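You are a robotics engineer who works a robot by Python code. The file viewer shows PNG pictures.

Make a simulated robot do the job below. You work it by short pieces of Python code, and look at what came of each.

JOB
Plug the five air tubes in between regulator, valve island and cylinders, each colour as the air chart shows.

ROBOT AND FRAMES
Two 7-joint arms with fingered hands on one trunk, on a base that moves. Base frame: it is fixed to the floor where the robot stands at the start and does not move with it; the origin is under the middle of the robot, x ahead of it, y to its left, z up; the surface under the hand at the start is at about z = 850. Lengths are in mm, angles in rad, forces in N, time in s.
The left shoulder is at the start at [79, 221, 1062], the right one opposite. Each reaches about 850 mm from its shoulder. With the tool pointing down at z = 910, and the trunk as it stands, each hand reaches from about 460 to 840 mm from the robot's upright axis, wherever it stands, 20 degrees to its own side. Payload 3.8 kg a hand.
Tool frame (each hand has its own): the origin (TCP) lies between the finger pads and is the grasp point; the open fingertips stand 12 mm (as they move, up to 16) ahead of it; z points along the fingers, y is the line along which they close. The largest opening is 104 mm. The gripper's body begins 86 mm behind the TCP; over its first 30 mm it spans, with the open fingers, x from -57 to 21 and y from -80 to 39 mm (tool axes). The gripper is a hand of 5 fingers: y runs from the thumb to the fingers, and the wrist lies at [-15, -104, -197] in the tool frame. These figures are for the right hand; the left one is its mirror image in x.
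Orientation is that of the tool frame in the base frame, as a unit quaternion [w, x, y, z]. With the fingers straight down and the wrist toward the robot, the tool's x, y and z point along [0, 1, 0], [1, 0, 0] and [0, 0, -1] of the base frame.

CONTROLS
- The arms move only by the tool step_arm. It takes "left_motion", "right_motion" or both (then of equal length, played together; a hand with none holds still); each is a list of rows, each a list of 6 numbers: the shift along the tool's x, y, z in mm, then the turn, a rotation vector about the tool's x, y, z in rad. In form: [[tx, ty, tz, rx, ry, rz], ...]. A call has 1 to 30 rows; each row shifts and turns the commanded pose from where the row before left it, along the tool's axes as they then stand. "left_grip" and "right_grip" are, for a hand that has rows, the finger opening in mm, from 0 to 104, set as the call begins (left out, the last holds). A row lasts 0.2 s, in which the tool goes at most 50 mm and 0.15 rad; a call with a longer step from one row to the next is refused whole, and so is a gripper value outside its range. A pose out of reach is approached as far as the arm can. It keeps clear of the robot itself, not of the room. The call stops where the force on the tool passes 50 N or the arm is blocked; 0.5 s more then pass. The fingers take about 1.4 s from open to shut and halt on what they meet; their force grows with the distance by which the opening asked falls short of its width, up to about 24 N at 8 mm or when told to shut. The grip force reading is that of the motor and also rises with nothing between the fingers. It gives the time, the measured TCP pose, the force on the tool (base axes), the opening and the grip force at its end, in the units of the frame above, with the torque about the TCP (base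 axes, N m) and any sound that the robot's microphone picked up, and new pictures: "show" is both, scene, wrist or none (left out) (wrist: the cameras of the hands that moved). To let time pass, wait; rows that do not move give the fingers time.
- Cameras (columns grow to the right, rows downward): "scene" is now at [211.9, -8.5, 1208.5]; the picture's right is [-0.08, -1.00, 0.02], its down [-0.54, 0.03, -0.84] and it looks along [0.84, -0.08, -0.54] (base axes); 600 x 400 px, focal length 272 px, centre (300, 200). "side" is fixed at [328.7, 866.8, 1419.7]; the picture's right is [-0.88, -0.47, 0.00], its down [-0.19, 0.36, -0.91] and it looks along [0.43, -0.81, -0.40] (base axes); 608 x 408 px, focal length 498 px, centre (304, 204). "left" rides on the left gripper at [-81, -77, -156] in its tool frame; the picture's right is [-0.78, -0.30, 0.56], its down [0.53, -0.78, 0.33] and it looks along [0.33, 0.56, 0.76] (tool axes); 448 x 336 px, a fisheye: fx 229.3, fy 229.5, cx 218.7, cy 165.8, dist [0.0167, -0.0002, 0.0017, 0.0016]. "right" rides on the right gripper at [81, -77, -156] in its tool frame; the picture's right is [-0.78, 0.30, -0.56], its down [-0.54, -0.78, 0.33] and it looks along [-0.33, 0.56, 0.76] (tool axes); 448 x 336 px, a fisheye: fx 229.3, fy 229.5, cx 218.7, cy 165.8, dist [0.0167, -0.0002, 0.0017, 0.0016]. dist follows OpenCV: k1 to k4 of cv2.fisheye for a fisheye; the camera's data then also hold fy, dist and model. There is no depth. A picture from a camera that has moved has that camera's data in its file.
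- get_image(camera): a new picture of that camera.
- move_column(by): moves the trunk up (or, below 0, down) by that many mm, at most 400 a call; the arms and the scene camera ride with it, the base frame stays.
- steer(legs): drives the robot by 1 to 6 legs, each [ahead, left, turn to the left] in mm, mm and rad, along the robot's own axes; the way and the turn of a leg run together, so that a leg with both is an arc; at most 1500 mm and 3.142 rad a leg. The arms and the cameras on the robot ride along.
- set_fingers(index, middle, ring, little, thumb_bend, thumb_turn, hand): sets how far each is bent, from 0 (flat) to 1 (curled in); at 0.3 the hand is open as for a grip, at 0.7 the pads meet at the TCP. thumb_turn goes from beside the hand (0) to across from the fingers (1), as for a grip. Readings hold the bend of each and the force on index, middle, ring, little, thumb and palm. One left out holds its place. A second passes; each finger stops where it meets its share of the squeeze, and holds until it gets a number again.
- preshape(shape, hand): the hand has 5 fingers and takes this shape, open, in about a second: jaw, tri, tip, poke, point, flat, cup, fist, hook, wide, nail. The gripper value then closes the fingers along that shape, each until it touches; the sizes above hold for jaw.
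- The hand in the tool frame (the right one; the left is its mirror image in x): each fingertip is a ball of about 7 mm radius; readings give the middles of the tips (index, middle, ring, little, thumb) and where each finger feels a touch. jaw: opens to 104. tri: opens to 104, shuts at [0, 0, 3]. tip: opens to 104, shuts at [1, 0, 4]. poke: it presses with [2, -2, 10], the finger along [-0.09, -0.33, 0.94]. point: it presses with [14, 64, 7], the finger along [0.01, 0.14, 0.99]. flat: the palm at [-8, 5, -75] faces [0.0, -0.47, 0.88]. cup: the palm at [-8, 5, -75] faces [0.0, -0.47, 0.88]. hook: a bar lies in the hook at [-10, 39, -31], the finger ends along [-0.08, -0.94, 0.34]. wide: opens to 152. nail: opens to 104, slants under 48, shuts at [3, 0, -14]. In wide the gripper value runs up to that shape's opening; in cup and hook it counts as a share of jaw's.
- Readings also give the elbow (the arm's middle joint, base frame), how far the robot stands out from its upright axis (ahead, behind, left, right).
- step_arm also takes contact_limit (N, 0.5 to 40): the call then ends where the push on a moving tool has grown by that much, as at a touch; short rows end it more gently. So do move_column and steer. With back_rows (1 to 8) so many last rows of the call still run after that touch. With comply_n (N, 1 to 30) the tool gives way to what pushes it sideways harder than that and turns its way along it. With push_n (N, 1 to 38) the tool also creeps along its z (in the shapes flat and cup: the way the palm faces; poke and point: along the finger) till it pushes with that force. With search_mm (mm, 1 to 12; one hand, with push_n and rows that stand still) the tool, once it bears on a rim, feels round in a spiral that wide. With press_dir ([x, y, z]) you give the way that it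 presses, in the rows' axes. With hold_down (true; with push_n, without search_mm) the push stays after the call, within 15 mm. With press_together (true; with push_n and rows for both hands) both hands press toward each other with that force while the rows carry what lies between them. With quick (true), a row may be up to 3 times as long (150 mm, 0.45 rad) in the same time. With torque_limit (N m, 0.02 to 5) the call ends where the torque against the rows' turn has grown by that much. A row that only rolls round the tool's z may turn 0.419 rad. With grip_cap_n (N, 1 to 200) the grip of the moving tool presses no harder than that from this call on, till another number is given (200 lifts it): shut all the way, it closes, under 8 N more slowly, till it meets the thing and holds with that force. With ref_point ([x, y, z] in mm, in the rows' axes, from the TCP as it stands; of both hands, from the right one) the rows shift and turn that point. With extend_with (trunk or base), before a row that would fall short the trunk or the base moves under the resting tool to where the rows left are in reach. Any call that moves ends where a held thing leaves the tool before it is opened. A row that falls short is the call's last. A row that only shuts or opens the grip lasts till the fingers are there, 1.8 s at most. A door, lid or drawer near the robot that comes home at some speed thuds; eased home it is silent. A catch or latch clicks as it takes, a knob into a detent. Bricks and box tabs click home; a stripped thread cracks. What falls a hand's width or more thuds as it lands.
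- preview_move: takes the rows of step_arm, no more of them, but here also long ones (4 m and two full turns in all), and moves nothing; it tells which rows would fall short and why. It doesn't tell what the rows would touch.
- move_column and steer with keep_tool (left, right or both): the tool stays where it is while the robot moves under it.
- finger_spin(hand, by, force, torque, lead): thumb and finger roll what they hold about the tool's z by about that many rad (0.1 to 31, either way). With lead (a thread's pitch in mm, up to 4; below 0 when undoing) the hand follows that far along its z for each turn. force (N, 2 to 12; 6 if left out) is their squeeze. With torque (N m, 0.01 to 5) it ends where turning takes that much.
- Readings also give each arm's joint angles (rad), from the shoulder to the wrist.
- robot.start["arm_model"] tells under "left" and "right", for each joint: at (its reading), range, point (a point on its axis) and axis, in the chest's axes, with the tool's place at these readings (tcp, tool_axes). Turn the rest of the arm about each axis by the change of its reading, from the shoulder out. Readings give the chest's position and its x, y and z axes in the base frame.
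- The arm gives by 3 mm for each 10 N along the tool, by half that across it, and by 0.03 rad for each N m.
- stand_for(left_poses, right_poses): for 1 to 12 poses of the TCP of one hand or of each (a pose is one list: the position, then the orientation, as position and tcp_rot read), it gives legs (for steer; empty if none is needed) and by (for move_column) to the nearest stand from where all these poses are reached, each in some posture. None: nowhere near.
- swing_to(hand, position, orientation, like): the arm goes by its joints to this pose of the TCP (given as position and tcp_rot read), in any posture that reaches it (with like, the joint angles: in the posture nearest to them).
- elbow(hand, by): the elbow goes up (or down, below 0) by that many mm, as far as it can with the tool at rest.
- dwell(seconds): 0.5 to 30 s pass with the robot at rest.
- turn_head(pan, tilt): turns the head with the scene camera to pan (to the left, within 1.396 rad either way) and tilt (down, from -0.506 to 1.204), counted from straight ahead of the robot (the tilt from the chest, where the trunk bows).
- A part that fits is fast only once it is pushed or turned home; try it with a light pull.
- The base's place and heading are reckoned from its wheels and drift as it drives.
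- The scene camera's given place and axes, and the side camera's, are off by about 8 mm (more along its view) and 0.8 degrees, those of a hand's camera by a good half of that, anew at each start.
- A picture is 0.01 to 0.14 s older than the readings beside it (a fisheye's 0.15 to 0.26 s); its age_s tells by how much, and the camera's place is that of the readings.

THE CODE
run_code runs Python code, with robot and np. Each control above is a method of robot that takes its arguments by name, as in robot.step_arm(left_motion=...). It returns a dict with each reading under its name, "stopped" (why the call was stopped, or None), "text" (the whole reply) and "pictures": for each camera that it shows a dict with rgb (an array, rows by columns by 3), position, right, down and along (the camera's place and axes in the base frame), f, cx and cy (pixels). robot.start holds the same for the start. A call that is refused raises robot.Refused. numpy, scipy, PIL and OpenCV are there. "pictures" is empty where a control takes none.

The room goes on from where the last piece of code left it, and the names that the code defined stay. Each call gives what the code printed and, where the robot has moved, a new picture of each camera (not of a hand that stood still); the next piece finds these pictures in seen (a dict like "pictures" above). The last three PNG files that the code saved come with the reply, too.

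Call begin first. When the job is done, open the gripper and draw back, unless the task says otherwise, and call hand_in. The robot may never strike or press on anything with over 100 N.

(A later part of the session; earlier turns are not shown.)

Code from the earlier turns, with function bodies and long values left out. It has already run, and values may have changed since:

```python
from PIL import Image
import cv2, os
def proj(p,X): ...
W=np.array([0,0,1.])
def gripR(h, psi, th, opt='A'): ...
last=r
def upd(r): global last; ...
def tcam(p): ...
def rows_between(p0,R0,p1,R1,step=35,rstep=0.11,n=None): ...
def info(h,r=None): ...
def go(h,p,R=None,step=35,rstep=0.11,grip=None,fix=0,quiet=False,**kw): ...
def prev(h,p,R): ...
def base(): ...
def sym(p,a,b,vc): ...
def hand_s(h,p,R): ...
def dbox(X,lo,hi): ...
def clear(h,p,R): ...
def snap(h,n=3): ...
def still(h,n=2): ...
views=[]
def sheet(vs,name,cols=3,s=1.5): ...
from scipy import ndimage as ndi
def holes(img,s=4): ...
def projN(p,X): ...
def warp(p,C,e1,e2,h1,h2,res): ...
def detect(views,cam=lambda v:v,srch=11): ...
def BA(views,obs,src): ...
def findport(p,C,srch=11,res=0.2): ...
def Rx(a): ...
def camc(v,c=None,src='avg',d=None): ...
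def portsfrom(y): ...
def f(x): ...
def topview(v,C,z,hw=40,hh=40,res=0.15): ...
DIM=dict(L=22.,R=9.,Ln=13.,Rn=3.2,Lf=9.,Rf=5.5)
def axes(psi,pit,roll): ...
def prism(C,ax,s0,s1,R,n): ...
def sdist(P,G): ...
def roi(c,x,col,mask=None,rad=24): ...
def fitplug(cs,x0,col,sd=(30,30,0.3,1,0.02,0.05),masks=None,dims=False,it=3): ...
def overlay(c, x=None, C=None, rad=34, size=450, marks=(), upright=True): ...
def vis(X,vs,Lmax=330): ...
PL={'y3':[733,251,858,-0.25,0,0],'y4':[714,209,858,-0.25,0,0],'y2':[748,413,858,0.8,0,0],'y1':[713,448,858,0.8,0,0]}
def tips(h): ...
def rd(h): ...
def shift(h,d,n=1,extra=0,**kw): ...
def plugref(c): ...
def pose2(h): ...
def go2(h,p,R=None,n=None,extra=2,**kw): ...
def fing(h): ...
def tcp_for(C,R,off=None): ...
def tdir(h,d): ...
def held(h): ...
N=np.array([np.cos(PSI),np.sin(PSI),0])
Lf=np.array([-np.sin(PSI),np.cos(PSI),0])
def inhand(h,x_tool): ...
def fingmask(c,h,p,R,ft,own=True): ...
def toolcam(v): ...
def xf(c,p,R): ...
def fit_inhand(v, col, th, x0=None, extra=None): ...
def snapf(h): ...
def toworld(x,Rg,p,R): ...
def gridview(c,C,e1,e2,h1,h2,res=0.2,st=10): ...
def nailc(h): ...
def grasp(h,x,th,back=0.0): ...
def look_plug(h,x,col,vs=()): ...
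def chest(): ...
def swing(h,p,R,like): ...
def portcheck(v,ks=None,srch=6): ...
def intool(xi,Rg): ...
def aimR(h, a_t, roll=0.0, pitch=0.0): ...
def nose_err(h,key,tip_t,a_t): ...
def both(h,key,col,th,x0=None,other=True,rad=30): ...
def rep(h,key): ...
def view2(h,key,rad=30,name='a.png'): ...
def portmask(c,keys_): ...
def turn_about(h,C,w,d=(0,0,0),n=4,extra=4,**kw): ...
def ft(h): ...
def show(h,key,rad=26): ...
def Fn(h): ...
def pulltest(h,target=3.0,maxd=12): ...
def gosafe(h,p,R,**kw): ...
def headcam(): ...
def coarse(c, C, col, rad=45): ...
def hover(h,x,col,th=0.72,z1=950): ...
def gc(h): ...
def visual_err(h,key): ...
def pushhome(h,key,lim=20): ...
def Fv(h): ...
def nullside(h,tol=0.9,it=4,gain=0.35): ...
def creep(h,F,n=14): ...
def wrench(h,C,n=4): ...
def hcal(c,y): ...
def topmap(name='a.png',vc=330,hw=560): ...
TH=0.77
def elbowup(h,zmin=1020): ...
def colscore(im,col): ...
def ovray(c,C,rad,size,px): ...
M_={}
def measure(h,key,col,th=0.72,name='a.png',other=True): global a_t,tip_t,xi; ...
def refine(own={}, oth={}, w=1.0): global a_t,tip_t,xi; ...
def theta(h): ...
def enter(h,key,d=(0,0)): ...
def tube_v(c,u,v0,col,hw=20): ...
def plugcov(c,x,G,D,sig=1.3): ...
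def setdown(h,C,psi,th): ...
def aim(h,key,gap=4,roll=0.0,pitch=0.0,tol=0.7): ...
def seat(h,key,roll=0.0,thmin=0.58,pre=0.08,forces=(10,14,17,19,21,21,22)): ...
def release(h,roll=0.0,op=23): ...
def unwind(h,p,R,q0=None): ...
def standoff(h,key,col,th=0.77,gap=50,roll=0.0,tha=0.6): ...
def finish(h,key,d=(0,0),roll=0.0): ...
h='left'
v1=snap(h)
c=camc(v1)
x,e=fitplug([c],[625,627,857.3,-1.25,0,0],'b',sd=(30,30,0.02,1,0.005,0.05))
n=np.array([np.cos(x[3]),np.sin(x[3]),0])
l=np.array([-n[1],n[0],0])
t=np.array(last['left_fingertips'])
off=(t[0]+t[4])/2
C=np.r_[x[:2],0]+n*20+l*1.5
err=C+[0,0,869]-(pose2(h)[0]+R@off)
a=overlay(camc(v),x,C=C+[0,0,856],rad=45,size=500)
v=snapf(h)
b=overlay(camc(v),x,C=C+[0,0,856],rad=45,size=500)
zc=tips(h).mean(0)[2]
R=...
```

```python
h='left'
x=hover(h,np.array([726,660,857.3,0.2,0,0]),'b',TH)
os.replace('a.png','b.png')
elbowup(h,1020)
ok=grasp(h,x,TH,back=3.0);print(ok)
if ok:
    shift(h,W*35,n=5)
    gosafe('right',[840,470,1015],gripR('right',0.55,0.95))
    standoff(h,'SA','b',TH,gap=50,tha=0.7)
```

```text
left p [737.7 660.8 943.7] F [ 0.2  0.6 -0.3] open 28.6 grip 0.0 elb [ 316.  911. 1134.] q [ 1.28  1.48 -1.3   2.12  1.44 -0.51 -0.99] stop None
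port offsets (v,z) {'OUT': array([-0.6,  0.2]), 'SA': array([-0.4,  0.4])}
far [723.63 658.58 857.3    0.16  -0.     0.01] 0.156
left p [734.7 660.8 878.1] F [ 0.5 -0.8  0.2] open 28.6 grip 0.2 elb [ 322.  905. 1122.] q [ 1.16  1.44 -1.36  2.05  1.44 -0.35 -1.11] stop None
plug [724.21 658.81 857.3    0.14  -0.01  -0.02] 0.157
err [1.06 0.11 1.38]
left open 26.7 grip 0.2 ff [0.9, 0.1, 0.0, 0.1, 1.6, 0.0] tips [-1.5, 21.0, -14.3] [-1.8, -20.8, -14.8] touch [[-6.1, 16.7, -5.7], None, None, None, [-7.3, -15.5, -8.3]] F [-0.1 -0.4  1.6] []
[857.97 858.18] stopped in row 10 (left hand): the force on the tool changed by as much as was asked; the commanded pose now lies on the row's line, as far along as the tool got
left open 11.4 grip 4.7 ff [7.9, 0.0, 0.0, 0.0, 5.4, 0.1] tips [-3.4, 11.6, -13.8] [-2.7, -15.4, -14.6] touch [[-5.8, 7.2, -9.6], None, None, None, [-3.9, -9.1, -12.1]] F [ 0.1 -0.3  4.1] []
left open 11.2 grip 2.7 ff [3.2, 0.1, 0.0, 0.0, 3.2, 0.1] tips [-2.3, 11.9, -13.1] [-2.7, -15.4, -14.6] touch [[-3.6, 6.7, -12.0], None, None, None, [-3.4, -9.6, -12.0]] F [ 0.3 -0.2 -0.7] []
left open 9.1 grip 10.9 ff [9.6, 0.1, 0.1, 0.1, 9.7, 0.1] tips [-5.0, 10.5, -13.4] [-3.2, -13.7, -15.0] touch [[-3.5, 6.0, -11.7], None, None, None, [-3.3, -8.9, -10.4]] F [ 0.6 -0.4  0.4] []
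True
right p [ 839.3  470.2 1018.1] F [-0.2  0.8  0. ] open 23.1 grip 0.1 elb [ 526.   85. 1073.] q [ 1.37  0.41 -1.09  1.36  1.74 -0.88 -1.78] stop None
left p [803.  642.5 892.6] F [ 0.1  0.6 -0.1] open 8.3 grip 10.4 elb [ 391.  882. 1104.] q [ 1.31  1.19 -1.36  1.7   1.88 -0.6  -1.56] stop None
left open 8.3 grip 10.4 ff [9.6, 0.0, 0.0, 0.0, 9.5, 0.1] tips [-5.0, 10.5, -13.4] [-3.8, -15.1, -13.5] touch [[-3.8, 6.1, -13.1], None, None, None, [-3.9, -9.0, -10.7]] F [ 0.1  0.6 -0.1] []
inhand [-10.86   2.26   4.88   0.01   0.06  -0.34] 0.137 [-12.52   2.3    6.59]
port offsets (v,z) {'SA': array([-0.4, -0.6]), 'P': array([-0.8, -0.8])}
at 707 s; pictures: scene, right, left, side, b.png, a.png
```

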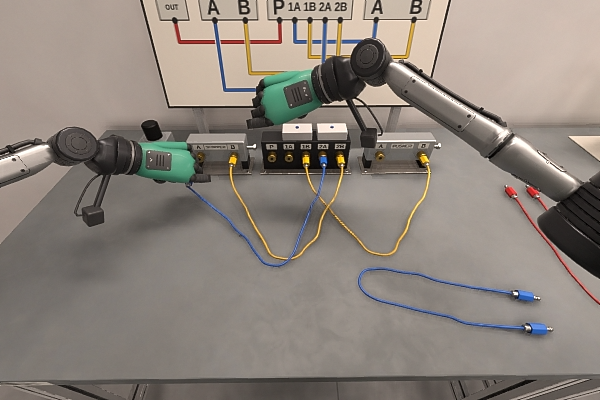

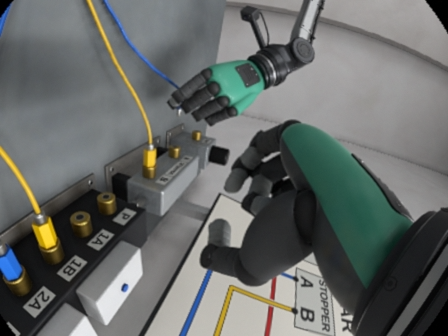

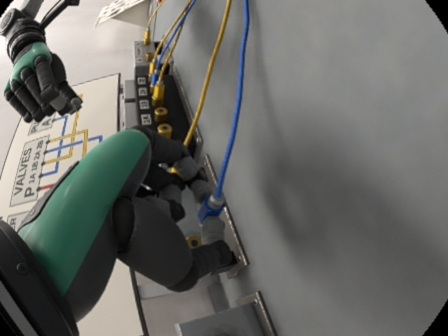

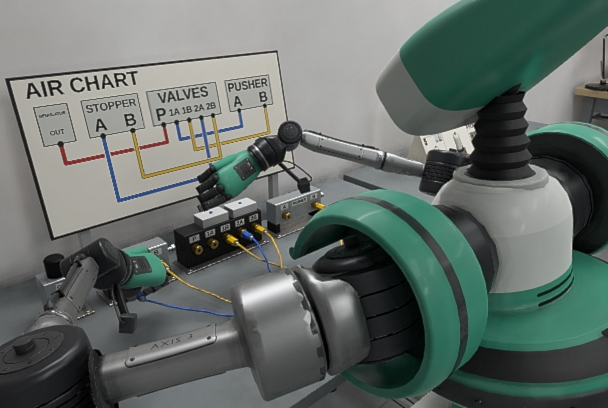

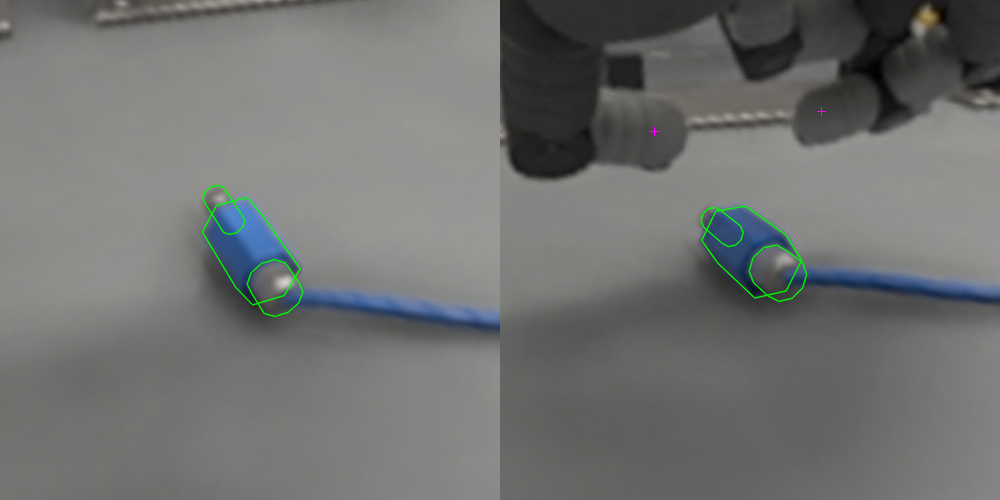

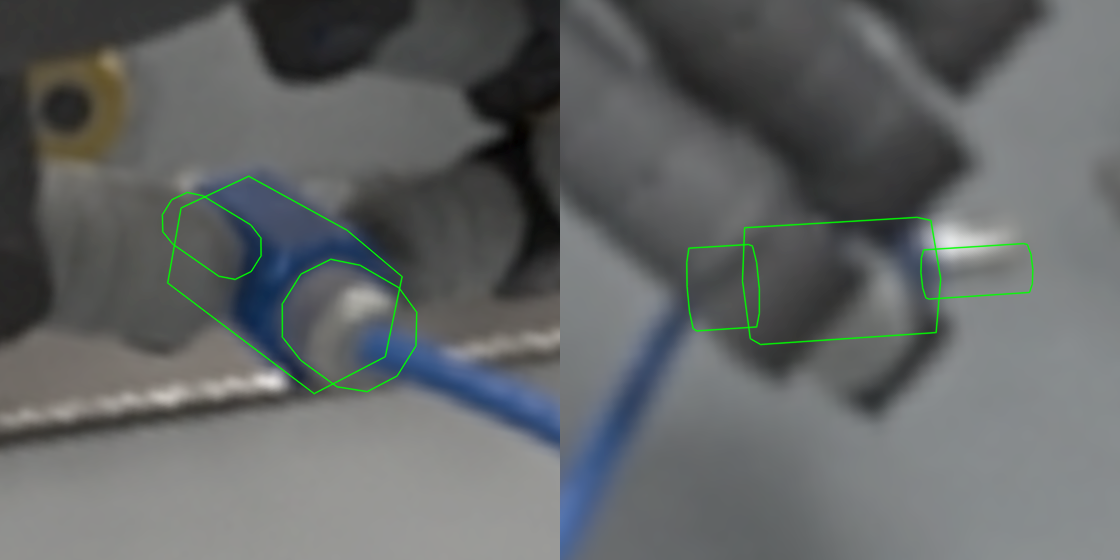

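```python
refine(own={'nose':(190,203),'tail':(364,340)},oth={'nose':(458,245),'tail':(128,295)},w=2.0)
aim('left','SA');view2('left','SA')
```

```text
refined [-11.52   2.54   5.65  -0.     0.11  -0.39]
vis err [-16.13   0.21  -1.55] axis [-0.  0.] off [0.  0.3 0.2] ['P']
vis err [-10.46   0.29  -0.67] axis [-0.  0.] off [ 0.   0.8 -0.2] ['P']
vis err [-7.27  0.42  0.81] axis [-0.  0.] off [ 0.  -0.3 -0.2] ['P']
vis err [-3.68 -0.66 -0.25] axis [-0.01  0.  ] off [ 0.   0.2 -0.3] ['P']
vis err [-3.25  0.83  0.29] axis [-0.01  0.  ] off [0.  0.6 0. ] ['P']
vis err [-3.6  -0.16 -1.24] axis [-0.  0.] off [0.  0.2 0.6] ['P']
left p [849.7 642.1 893.1] F [-1.1 -0.4 -0.6] open 8.5 grip 10.7 elb [ 426.  854. 1095.] q [ 1.36  1.03 -1.36  1.46  1.96 -0.7  -1.64] stop None
left open 8.5 grip 10.7 ff [10.0, 0.0, 0.1, 0.0, 9.3, 0.0] tips [-4.4, 10.8, -12.9] [-4.1, -14.0, -14.8] touch [[-3.9, 5.6, -12.8], None, None, None, [-4.8, -8.9, -13.3]] F [-1.1 -0.4 -0.6] []
at 715 s; pictures: scene, left, side, b.png, a.png
```

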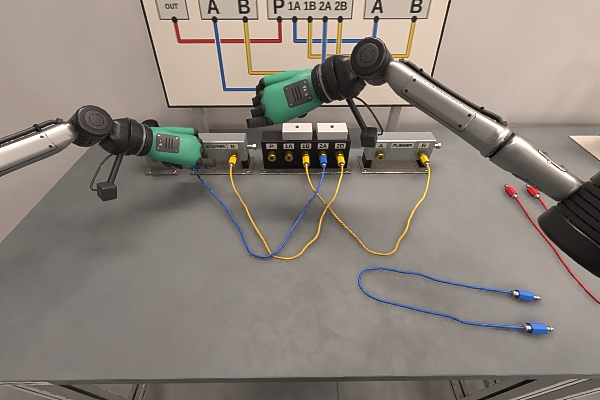

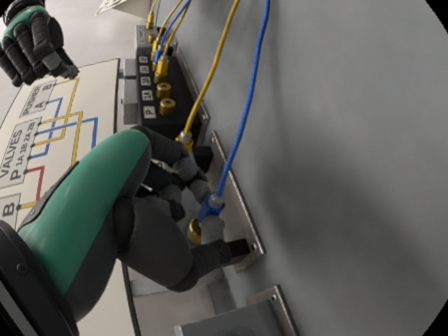

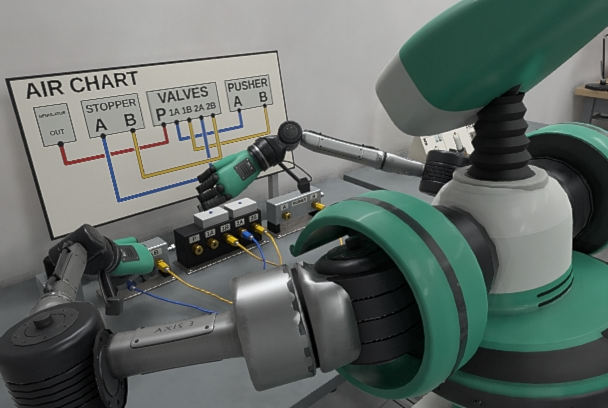

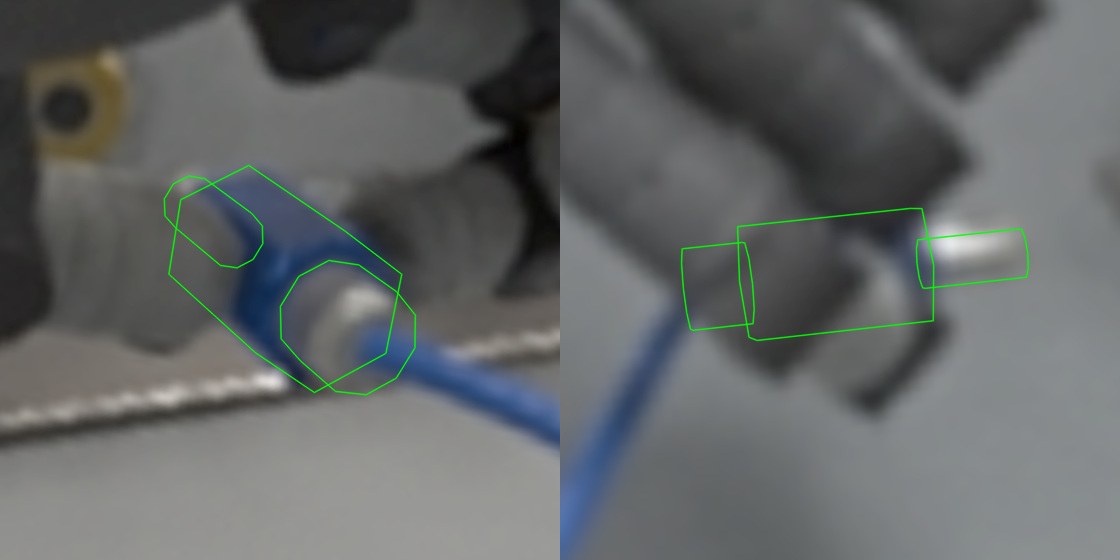

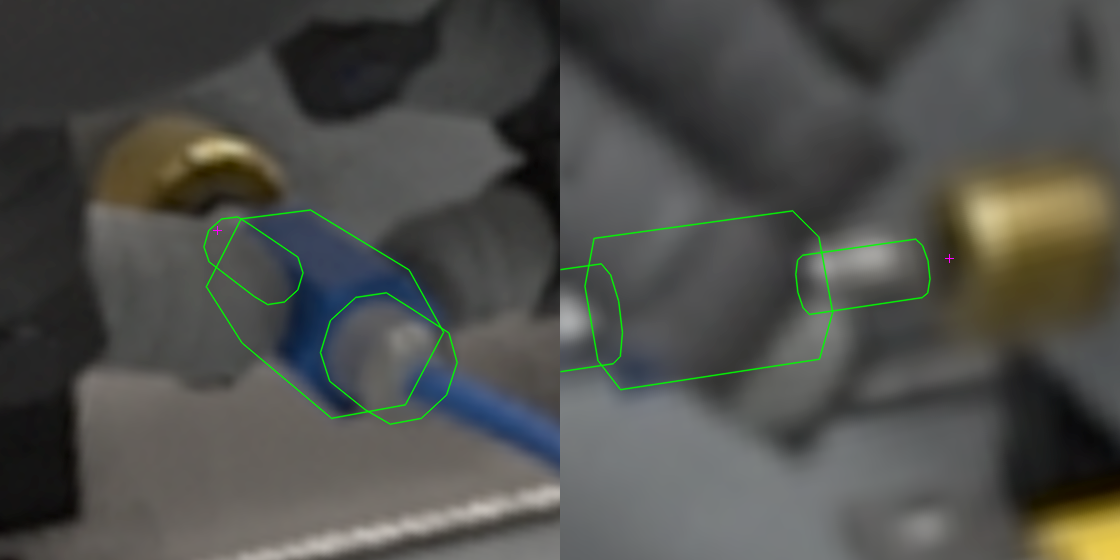

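```python
finish('left','SA',(0,0.4),0.0)
```

```text
nose [ 1.5  1.3 -0. ] F [-0.3 -0.6  1. ] open 8.5 ff [13.9, 0.0, 0.0, 0.0, 13.8, 0.0] ["stopped in row 8 (left hand): the force on the tool changed by as much as was asked; the commanded pose now lies on the row's line, as far along as the tool got"]
F [-0.3 -0.  -0.2] M [-0.03 -0.   -0.03] ff 9.4 9.4 mid [840.9 644.6 902.3] []
left open 8.4 grip 10.9 ff [9.4, 0.0, 0.0, 0.1, 9.4, 0.1] tips [-4.1, 10.3, -14.6] [-6.6, -14.4, -14.0] touch [[-2.6, 5.2, -12.2], None, None, None, [-4.6, -9.7, -9.5]] F [ 0.5  0.2 -0.8] []
at 719 s; pictures: scene, left, side, a.png
```

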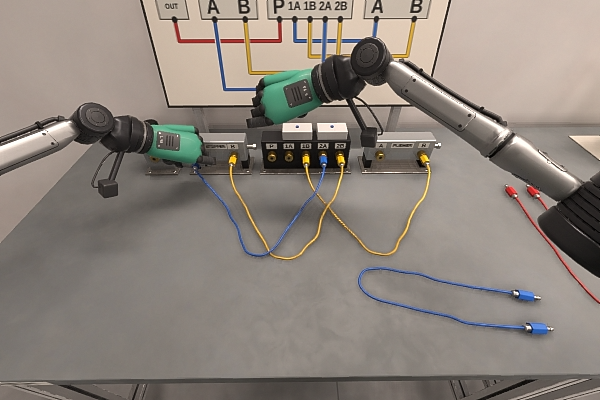

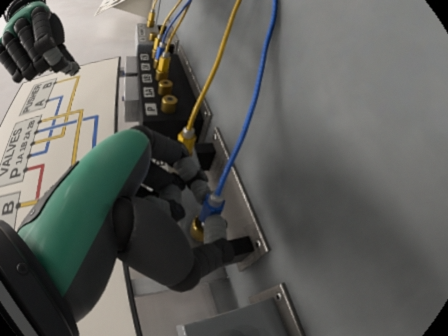

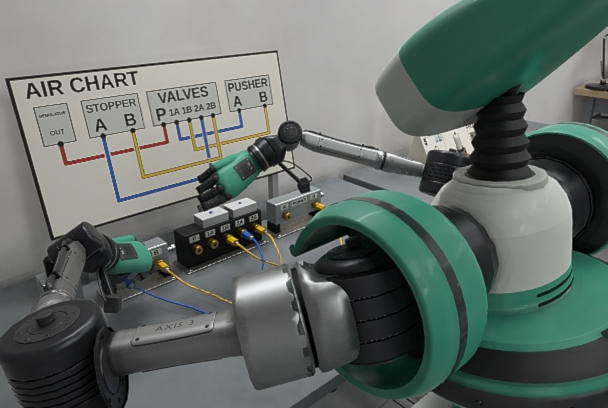

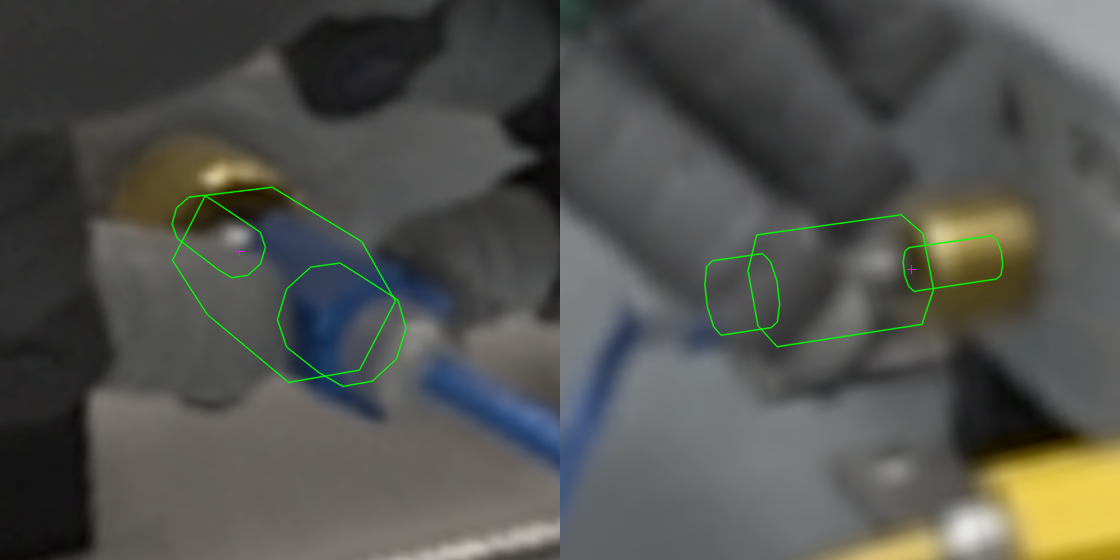

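```python
shift('left',-N*14,n=4,extra=3);fing('left')
measure('left','SA','b',TH)
```

```text
left open 8.5 grip 10.9 ff [10.4, 0.1, 0.0, 0.0, 10.3, 0.1] tips [-2.4, 9.9, -13.9] [-6.0, -13.4, -14.3] touch [[-2.0, 5.3, -11.3], None, None, None, [-3.1, -8.4, -9.6]] F [ 0.2 -0.3  1.4] []
inhand [-11.33   1.69   4.51   0.08   0.03  -0.45] 0.137 [-12.83   1.75   7.2 ]
port offsets (v,z) {'P': array([1.6, 0.4]), 'A1': array([1.6, 0.4])}
at 721 s; pictures: scene, left, side, a.png
```

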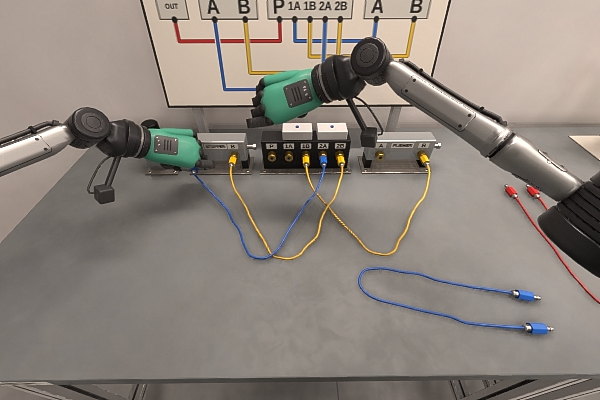

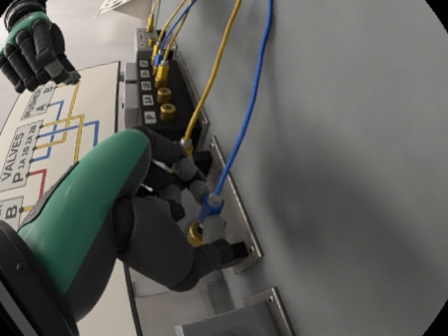

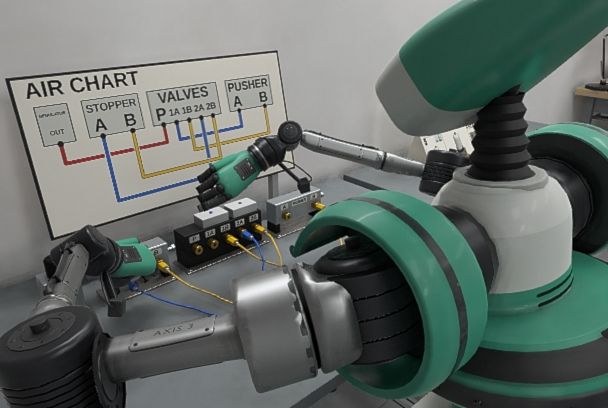

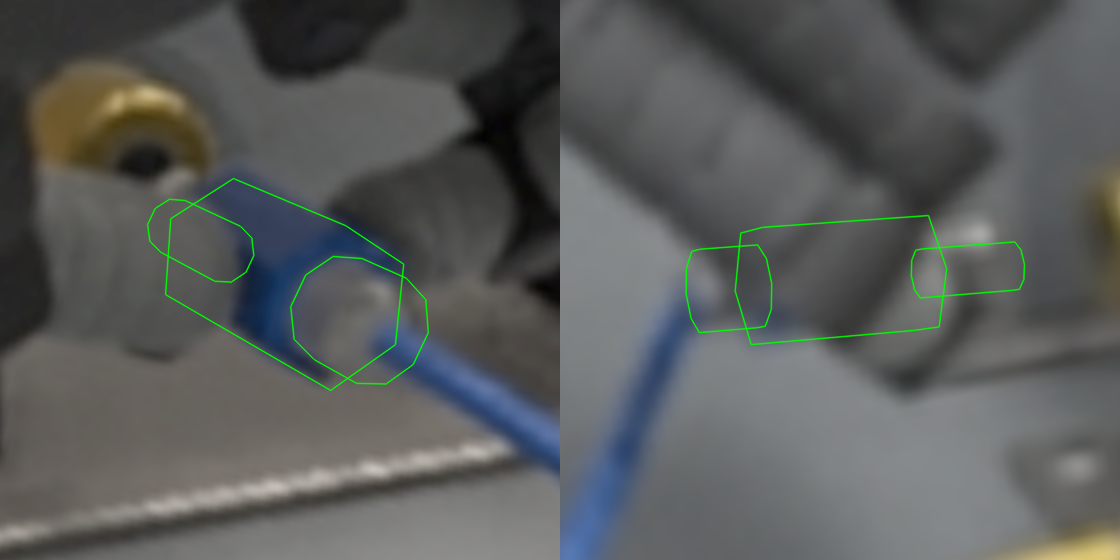

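```python
vkeep=M_['v']
def scoremap(img,col):
    im=img.astype(float);g=im.mean(-1);sel=(g>60)&(g<200)&((im.max(-1)-im.min(-1))<0.2*g)
    im=im/np.median(im[sel]/g[sel][:,None],0);R,G,B=im[...,0],im[...,1],im[...,2]
    c={'y':(R+G)/2-B,'b':B-(0.7*R+0.3*G),'r':R-(G+B)/2}[col]
    M=np.maximum(ndi.grey_dilation(c,footprint=np.hypot(*np.mgrid[-2:3,-2:3])<=2.3),{'y':30,'b':17,'r':30}[col])
    return np.clip((c/M-0.15)/0.7,0,1)
def roi(c,x,col,mask=None,rad=24):
    px=proj(c,x[:3]);r=int(rad*c['f']/np.linalg.norm(x[:3]-c['position']))+2
    H,Wd=c['rgb'].shape[:2]
    xs=np.arange(max(int(px[0])-r,0),min(int(px[0])+r+1,Wd));ys=np.arange(max(int(px[1])-r,0),min(int(px[1])+r+1,H))
    G=np.stack(np.meshgrid(xs,ys),-1).reshape(-1,2)
    ax=axes(*x[3:6]);h=DIM['L']/2
    keep=sdist(projN(c,prism(x[:3],ax,-h-5,h+5,DIM['R']+6,10)),G)>0
    keep&=sdist(projN(c,prism(x[:3],ax,-h-DIM['Lf']-25,-h-DIM['Lf']+1,5,10)),G)<0
    if mask is not None: keep&=~mask[G[:,1],G[:,0]]
    G=G[keep]
    return G.astype(float),scoremap(c['rgb'],col)[G[:,1],G[:,0]]
ims=[]
for dil in [0,0.3]:
    DIM['dil']=dil
    xi_,e,c,Rg,mid=fit_inhand(vkeep,'b',TH);print(xi_,e);ims.append(overlay(c,xi_,rad=28,size=400))
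    print(*fitplug([camc(views[3])],PL['y4'],'y',sd=(30,30,0.02,1,0.005,0.05)))
c2=dict(c);c2['rgb']=np.repeat((scoremap(c['rgb'],'b')*255).astype(np.uint8)[...,None],3,-1);ims.append(overlay(c2,xi_,rad=28,size=400))
sheet(ims,'b.png',3,1)
h='left';R=gripR(h,0.1,0.66)
gosafe(h,tcp_for([775,650,895],R,gc(h)),R,step=10);fing(h)
setdown(h,[765,650],0.1,0.66)
```

```text
[-12.3    1.7    5.55   0.06   0.1    0.57] 0.09029873895008982
[713.19 208.92 858.24  -0.25   0.01   0.17] 0.09081119637328891
[-11.91   1.63   5.36   0.05   0.09   0.56] 0.10213662350020183
[713.19 208.92 858.24  -0.25   0.01   0.21] 0.11462239737240859
left p [783.8 649.9 886.1] F [-0.   0.1 -0.1] open 8.4 grip 11.1 elb [ 378.  885. 1111.] q [ 1.32  1.25 -1.4   1.79  1.76 -0.57 -1.35] stop None
left open 8.4 grip 11.1 ff [10.5, 0.1, 0.0, 0.1, 10.5, 0.0] tips [-3.7, 10.8, -13.6] [-3.5, -13.7, -15.7] touch [[-1.3, 6.1, -11.4], None, None, None, [-0.8, -8.9, -9.2]] F [-0.   0.1 -0.1] []
left open 9.1 grip 10.3 ff [10.2, 0.1, 0.0, 0.0, 10.1, 0.0] tips [-3.7, 10.8, -13.6] [-1.8, -14.3, -15.1] touch [[-0.7, 5.7, -10.9], None, None, None, [-1.2, -7.5, -9.4]] F [-0.1  0.1 -0.2] []
stopped in row 13 (left hand): the force on the tool changed by as much as was asked; the commanded pose now lies on the row's line, as far along as the tool got
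at 731 s; pictures: scene, left, side, b.png
```

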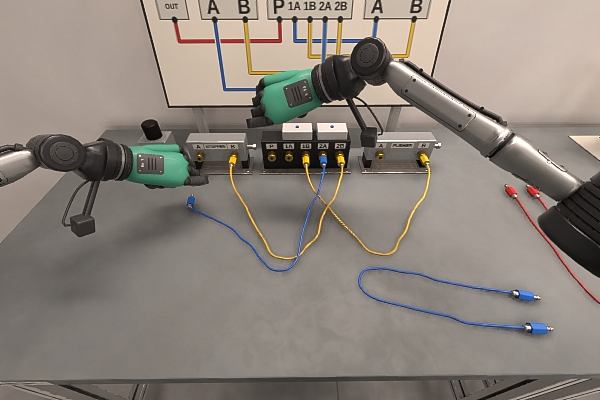

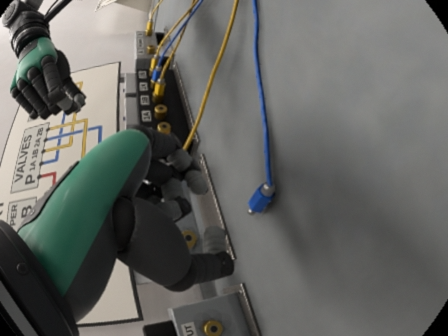

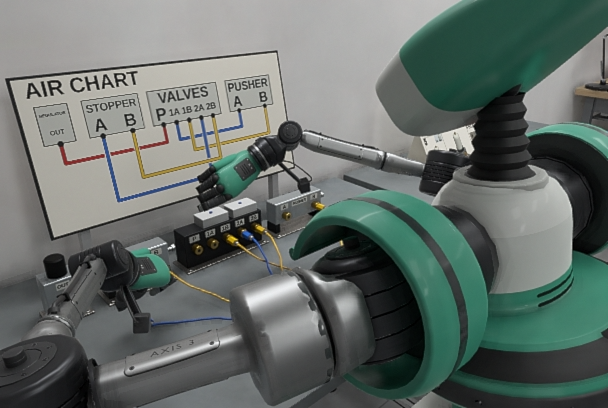

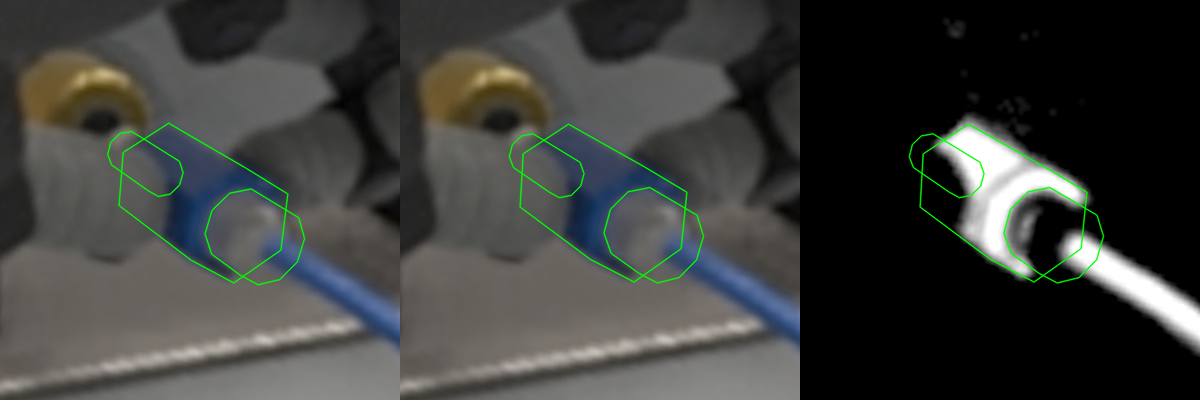

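```python
DIM['dil']=0.0
x=hover(h,np.array([766,652,857.3,0.15,0,0]),'b',TH,z1=935)
os.replace('a.png','b.png')
ok=grasp(h,x,TH,back=3.5);print(ok)
if ok:
    shift(h,W*35,n=5)
    standoff(h,'SA','b',TH,gap=40,tha=0.7)
```

```text
left p [776.8 654.3 925.4] F [-1.   0.   0.9] open 27.5 grip 0.1 elb [ 349.  901. 1120.] q [ 1.32  1.35 -1.35  1.95  1.56 -0.49 -1.17] stop None
port offsets (v,z) {'OUT': array([ 0.6, -1. ]), 'P': array([ 0.4, -1. ])}
far [766.06 648.95 857.3    0.09  -0.01  -0.02] 0.13
left p [779.2 649.1 879.9] F [0.4 0.1 0.2] open 27.5 grip 0.0 elb [ 359.  893. 1106.] q [ 1.23  1.3  -1.37  1.87  1.67 -0.42 -1.37] stop None
plug [765.91 648.45 857.3    0.09  -0.    -0.07] 0.143
err [ 2.13  0.3  -0.11]
left open 27.9 grip 0.1 ff [0.3, 0.1, 0.0, 0.0, 0.9, 0.0] tips [-2.2, 20.7, -14.3] [-2.9, -21.8, -14.5] touch [[-6.1, 17.3, -7.1], None, None, None, [-8.1, -15.8, -7.7]] F [ 1.1 -1.1  0.6] []
[857.82 857.5 ] stopped in row 11 (left hand): the force on the tool changed by as much as was asked; the commanded pose now lies on the row's line, as far along as the tool got
left open 11.3 grip 4.7 ff [7.1, 0.0, 0.0, 0.1, 5.4, 0.0] tips [-4.5, 11.9, -14.1] [-3.1, -14.0, -15.2] touch [[-4.7, 7.5, -11.1], None, None, None, [-2.6, -8.2, -12.1]] F [ 0.2 -0.9  3.3] []
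left open 12.2 grip 3.0 ff [2.5, 0.0, 0.0, 0.1, 2.5, 0.0] tips [-2.6, 12.7, -13.9] [-3.5, -15.5, -15.3] touch [[-4.3, 7.1, -13.5], None, None, None, [-3.8, -9.7, -13.0]] F [-0.3 -0.2 -0.2] []
left open 8.8 grip 10.5 ff [9.7, 0.1, 0.1, 0.0, 9.4, 0.0] tips [-2.6, 10.6, -13.0] [-2.7, -14.1, -15.2] touch [[-1.7, 6.0, -11.0], None, None, None, [-1.7, -9.2, -10.7]] F [ 0.2 -0.6 -0.6] []
True
left p [811.8 643.3 891.8] F [-0.2  0.2 -1. ] open 8.8 grip 11.6 elb [ 397.  877. 1093.] q [ 1.24  1.16 -1.27  1.66  1.86 -0.64 -1.57] stop None
left open 8.8 grip 11.6 ff [9.7, 0.1, 0.0, 0.1, 9.5, 0.0] tips [-2.6, 10.6, -13.0] [-2.7, -14.1, -15.2] touch [[-1.8, 5.2, -11.3], None, None, None, [-1.6, -9.8, -10.9]] F [-0.2  0.2 -1. ] []
inhand [-5.98  1.71  6.5   0.01  0.16 -0.08] 0.093 [-11.72   1.75   8.28]
port offsets (v,z) {'SA': array([0. , 0.4]), 'P': array([-0.6,  0.2]), 'A1': array([-0.6,  0.4])}
at 750 s; pictures: scene, left, side, b.png, a.png
```

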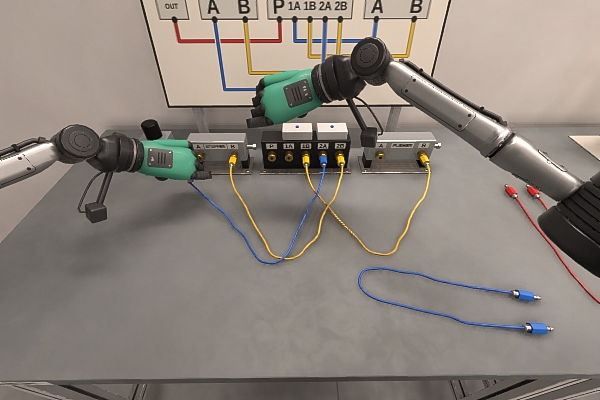

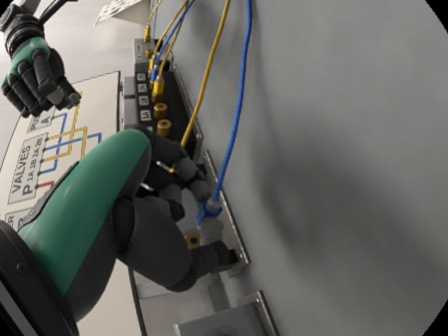

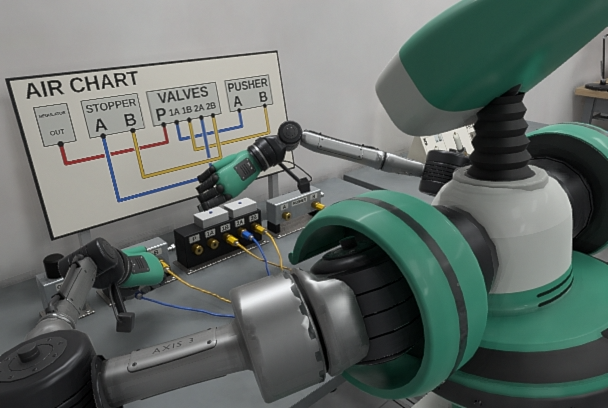

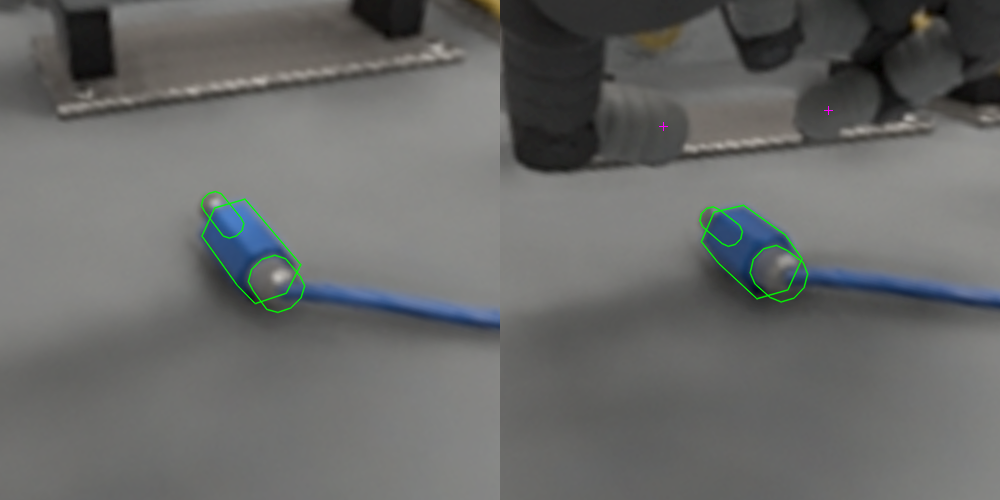

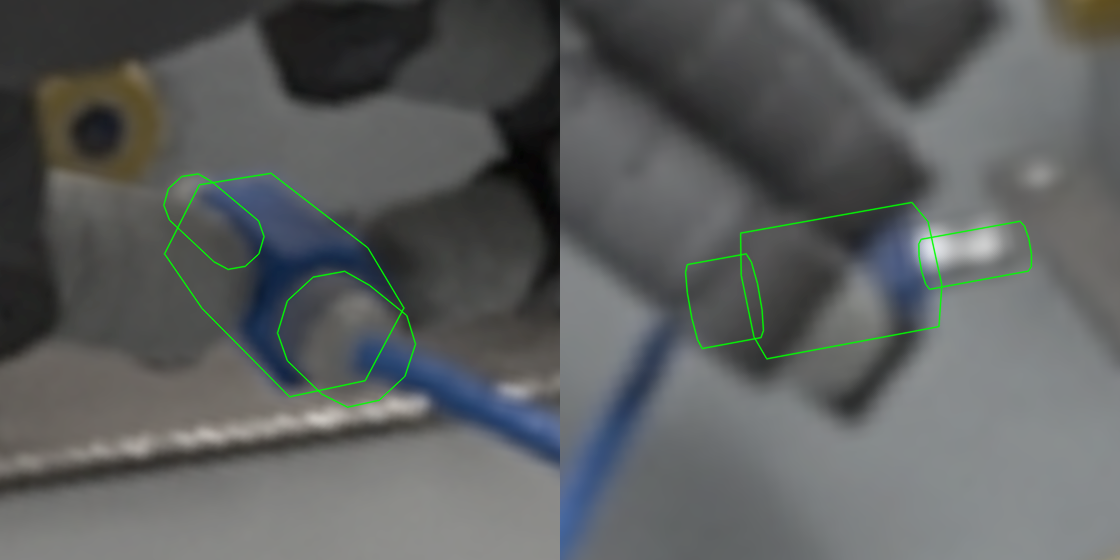

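```python
refine(oth={'nose':(459,246),'tail':(120,308)},w=1.5)
aim('left','SA');view2('left','SA',rad=24)
```

```text
refined [-7.06  1.71  6.54 -0.02  0.17 -0.09]
vis err [-15.8   -0.63  -0.43] axis [-0. -0.] off [ 0.  -1.1 -0.3] ['P']
vis err [-10.7   -0.62   0.28] axis [-0.  0.] off [ 0.  -0.2 -0.5] ['P']
vis err [-5.45 -0.65  0.57] axis [-0.  0.] off [ 0.   1.1 -0.2] ['P']
vis err [-5.1   0.52 -0.  ] axis [-0.  0.] off [ 0.  -0.6 -0.5] ['P']
left p [842.6 641.6 891.6] F [-0.2 -0.3 -0.1] open 8.8 grip 10.8 elb [ 429.  850. 1091.] q [ 1.33  1.01 -1.3   1.46  1.89 -0.77 -1.55] stop None
left open 8.8 grip 10.8 ff [9.7, 0.0, 0.0, 0.0, 9.3, 0.0] tips [-2.6, 10.6, -13.0] [-2.7, -14.1, -15.2] touch [[-2.5, 6.0, -11.3], None, None, None, [-1.6, -9.0, -11.0]] F [-0.2 -0.3 -0.1] []
at 756 s; pictures: scene, left, side, b.png, a.png
```

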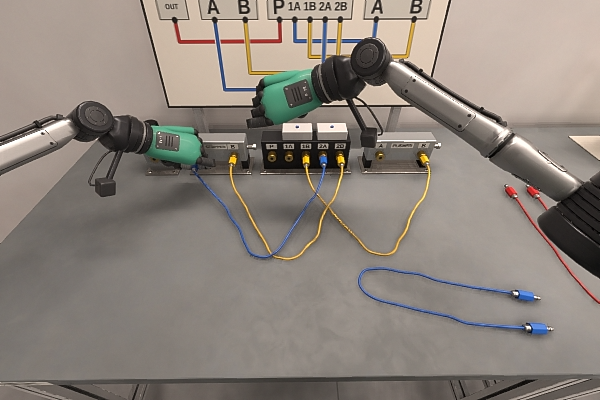

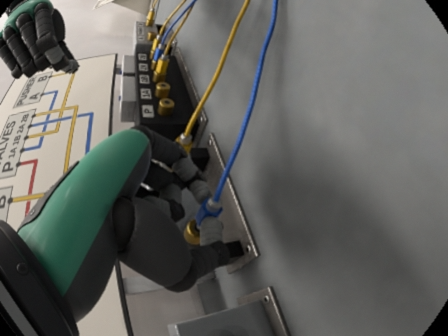

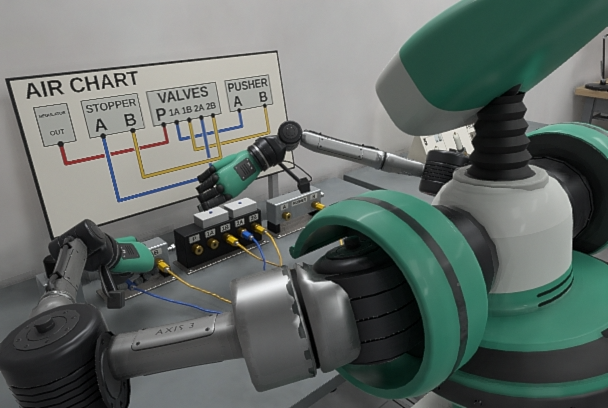

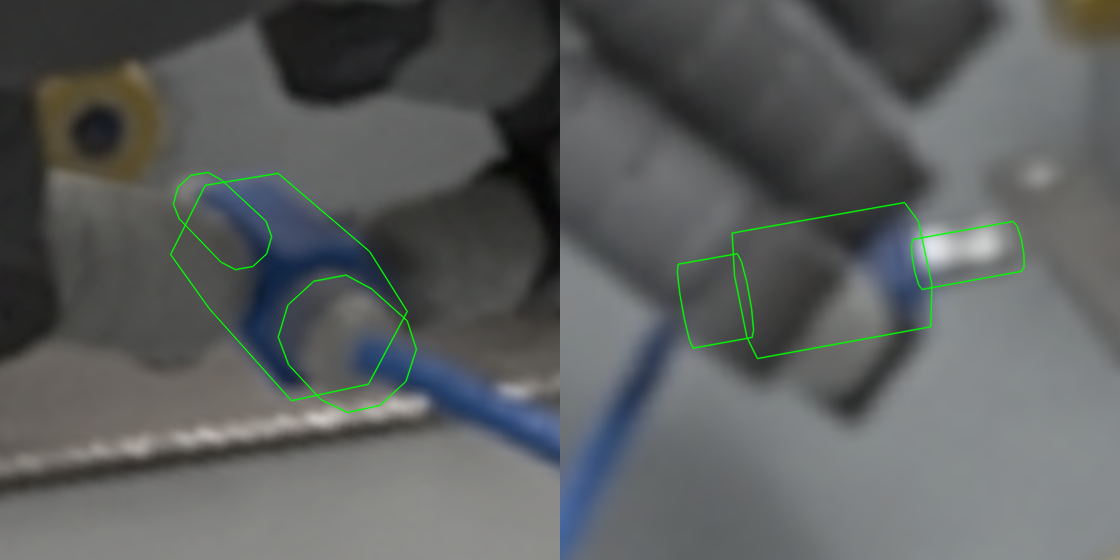

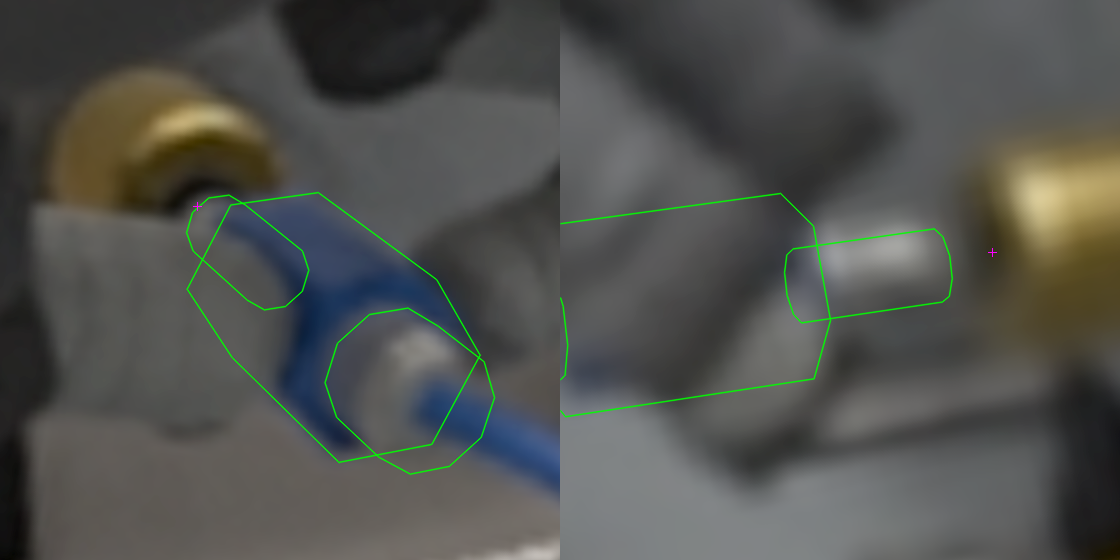

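```python
shift('left',N*3.0-Lf*0.8,n=3,extra=3,contact_limit=2);visual_err('left','SA');view2('left','SA',rad=24)
```

```text
vis err [-1.97 -0.25 -1.38] axis [-0.  0.] off [ 0.   0.5 -0.3] ['P']
at 757 s; pictures: scene, side, a.png
```

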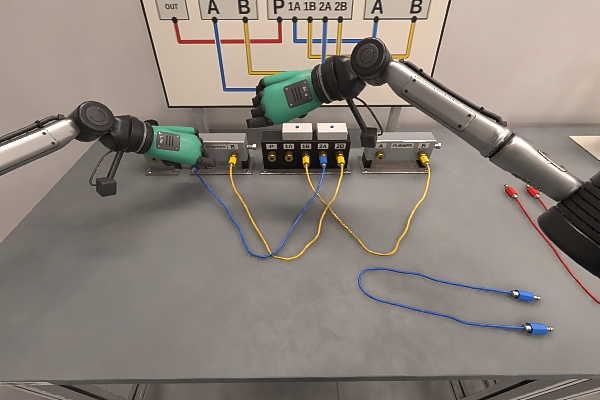

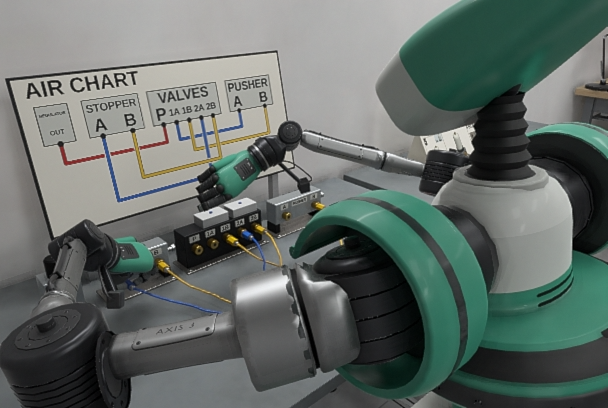

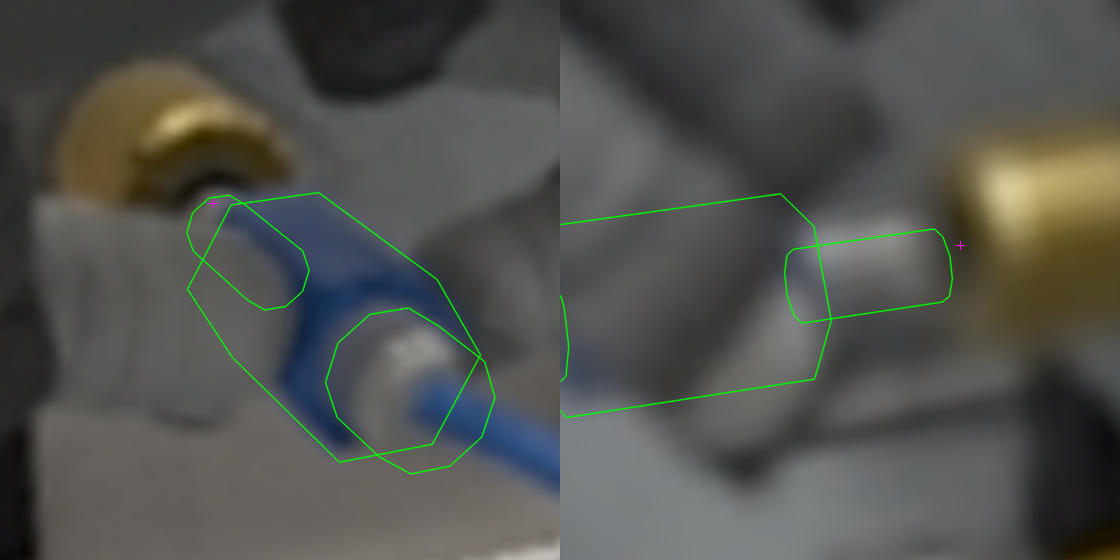

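```python
finish('left','SA',(-0.2,1.0),0.0)
```

```text
nose [ 4.8 -2.  -1.7] F [-1.2 -0.6 -1.2] open 8.4 ff [20.3, 0.1, 0.0, 0.1, 20.8, 0.0] ["stopped in row 9 (left hand): the force on the tool changed by as much as was asked; the commanded pose now lies on the row's line, as far along as the tool got"]
F [-1.2 -1.3 -1.5] M [-0.02 -0.05 -0.04] ff 20.7 21.2 mid [841.7 643.3 902.3] []
left open 8.3 grip 22.6 ff [20.7, 0.0, 0.0, 0.0, 21.2, 0.0] tips [-3.1, 10.4, -13.2] [-2.8, -13.5, -14.8] touch [[-1.2, 4.9, -11.0], None, None, None, [-2.1, -9.3, -11.3]] F [-1.5 -2.2 -2.3] []
F [-1.9  0.1 -1.8] M [-0.01  0.02  0.01] ff 20.1 22.3 mid [842.7 643.9 902.7] []
F [-5.5 -0.7 -2.1] M [ 0.02 -0.07 -0.01] ff 21.9 22.2 mid [846.2 645.4 901.4] []
  F [-8.3 -1.4 -2.4] M [-13. -29.   1.] th 0.59
F [-10.9  -0.2  -2.9] M [-0.01 -0.04  0.03] ff 23.3 28.4 mid [850.2 645.  901.8] []
  F [-9.4  0.1 -3.5] M [-33. -22.  19.] th 0.61
F [-13.9  -0.4  -3.1] M [-0.   -0.1   0.05] ff 24.5 30.2 mid [852.4 643.5 902. ] ['heard: snap']
SNAP True
left open 8.6 grip 23.9 ff [24.5, 0.0, 0.1, 0.0, 30.2, 0.0] tips [-3.5, 10.8, -14.4] [-2.0, -12.5, -16.4] touch [[-0.5, 6.0, -10.8], None, None, None, [-1.6, -7.5, -11.1]] F [-17.7   1.   -3.4] ['heard: snap']
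back 2.5 F -8.4; back 5.0 F -4.1; back 7.3 F -0.4; back 8.6 F 2.4; back 9.3 F 2.9; back 10.0 F 3.2; HOLDS
F [ 3.2 -1.2 -2.8] M [ 0.01  0.07 -0.02] ff 19.5 23.9 mid [852.8 643.5 900.8] []
left open 23.3 grip 0.1 ff [0.1, 0.0, 0.0, 0.1, 0.0, 0.1] tips [-1.7, 18.3, -13.8] [-2.4, -19.5, -14.8] touch None F [-0.2 -0.1  0.2] []
F [ 0.2 -0.9 -0.2] M [ 0.02 -0.03  0.03] ff 0.0 0.0 mid [839.2 644.4 925.3] []
left p [808.9 642.8 958.5] F [ 0.3  0.6 -0.1] open 23.3 grip 0.1 elb [ 405.  873. 1112.] q [ 1.36  1.13 -1.19  1.64  1.89 -0.89 -1.5 ] stop None
at 789 s; pictures: scene, left, side, a.png
```

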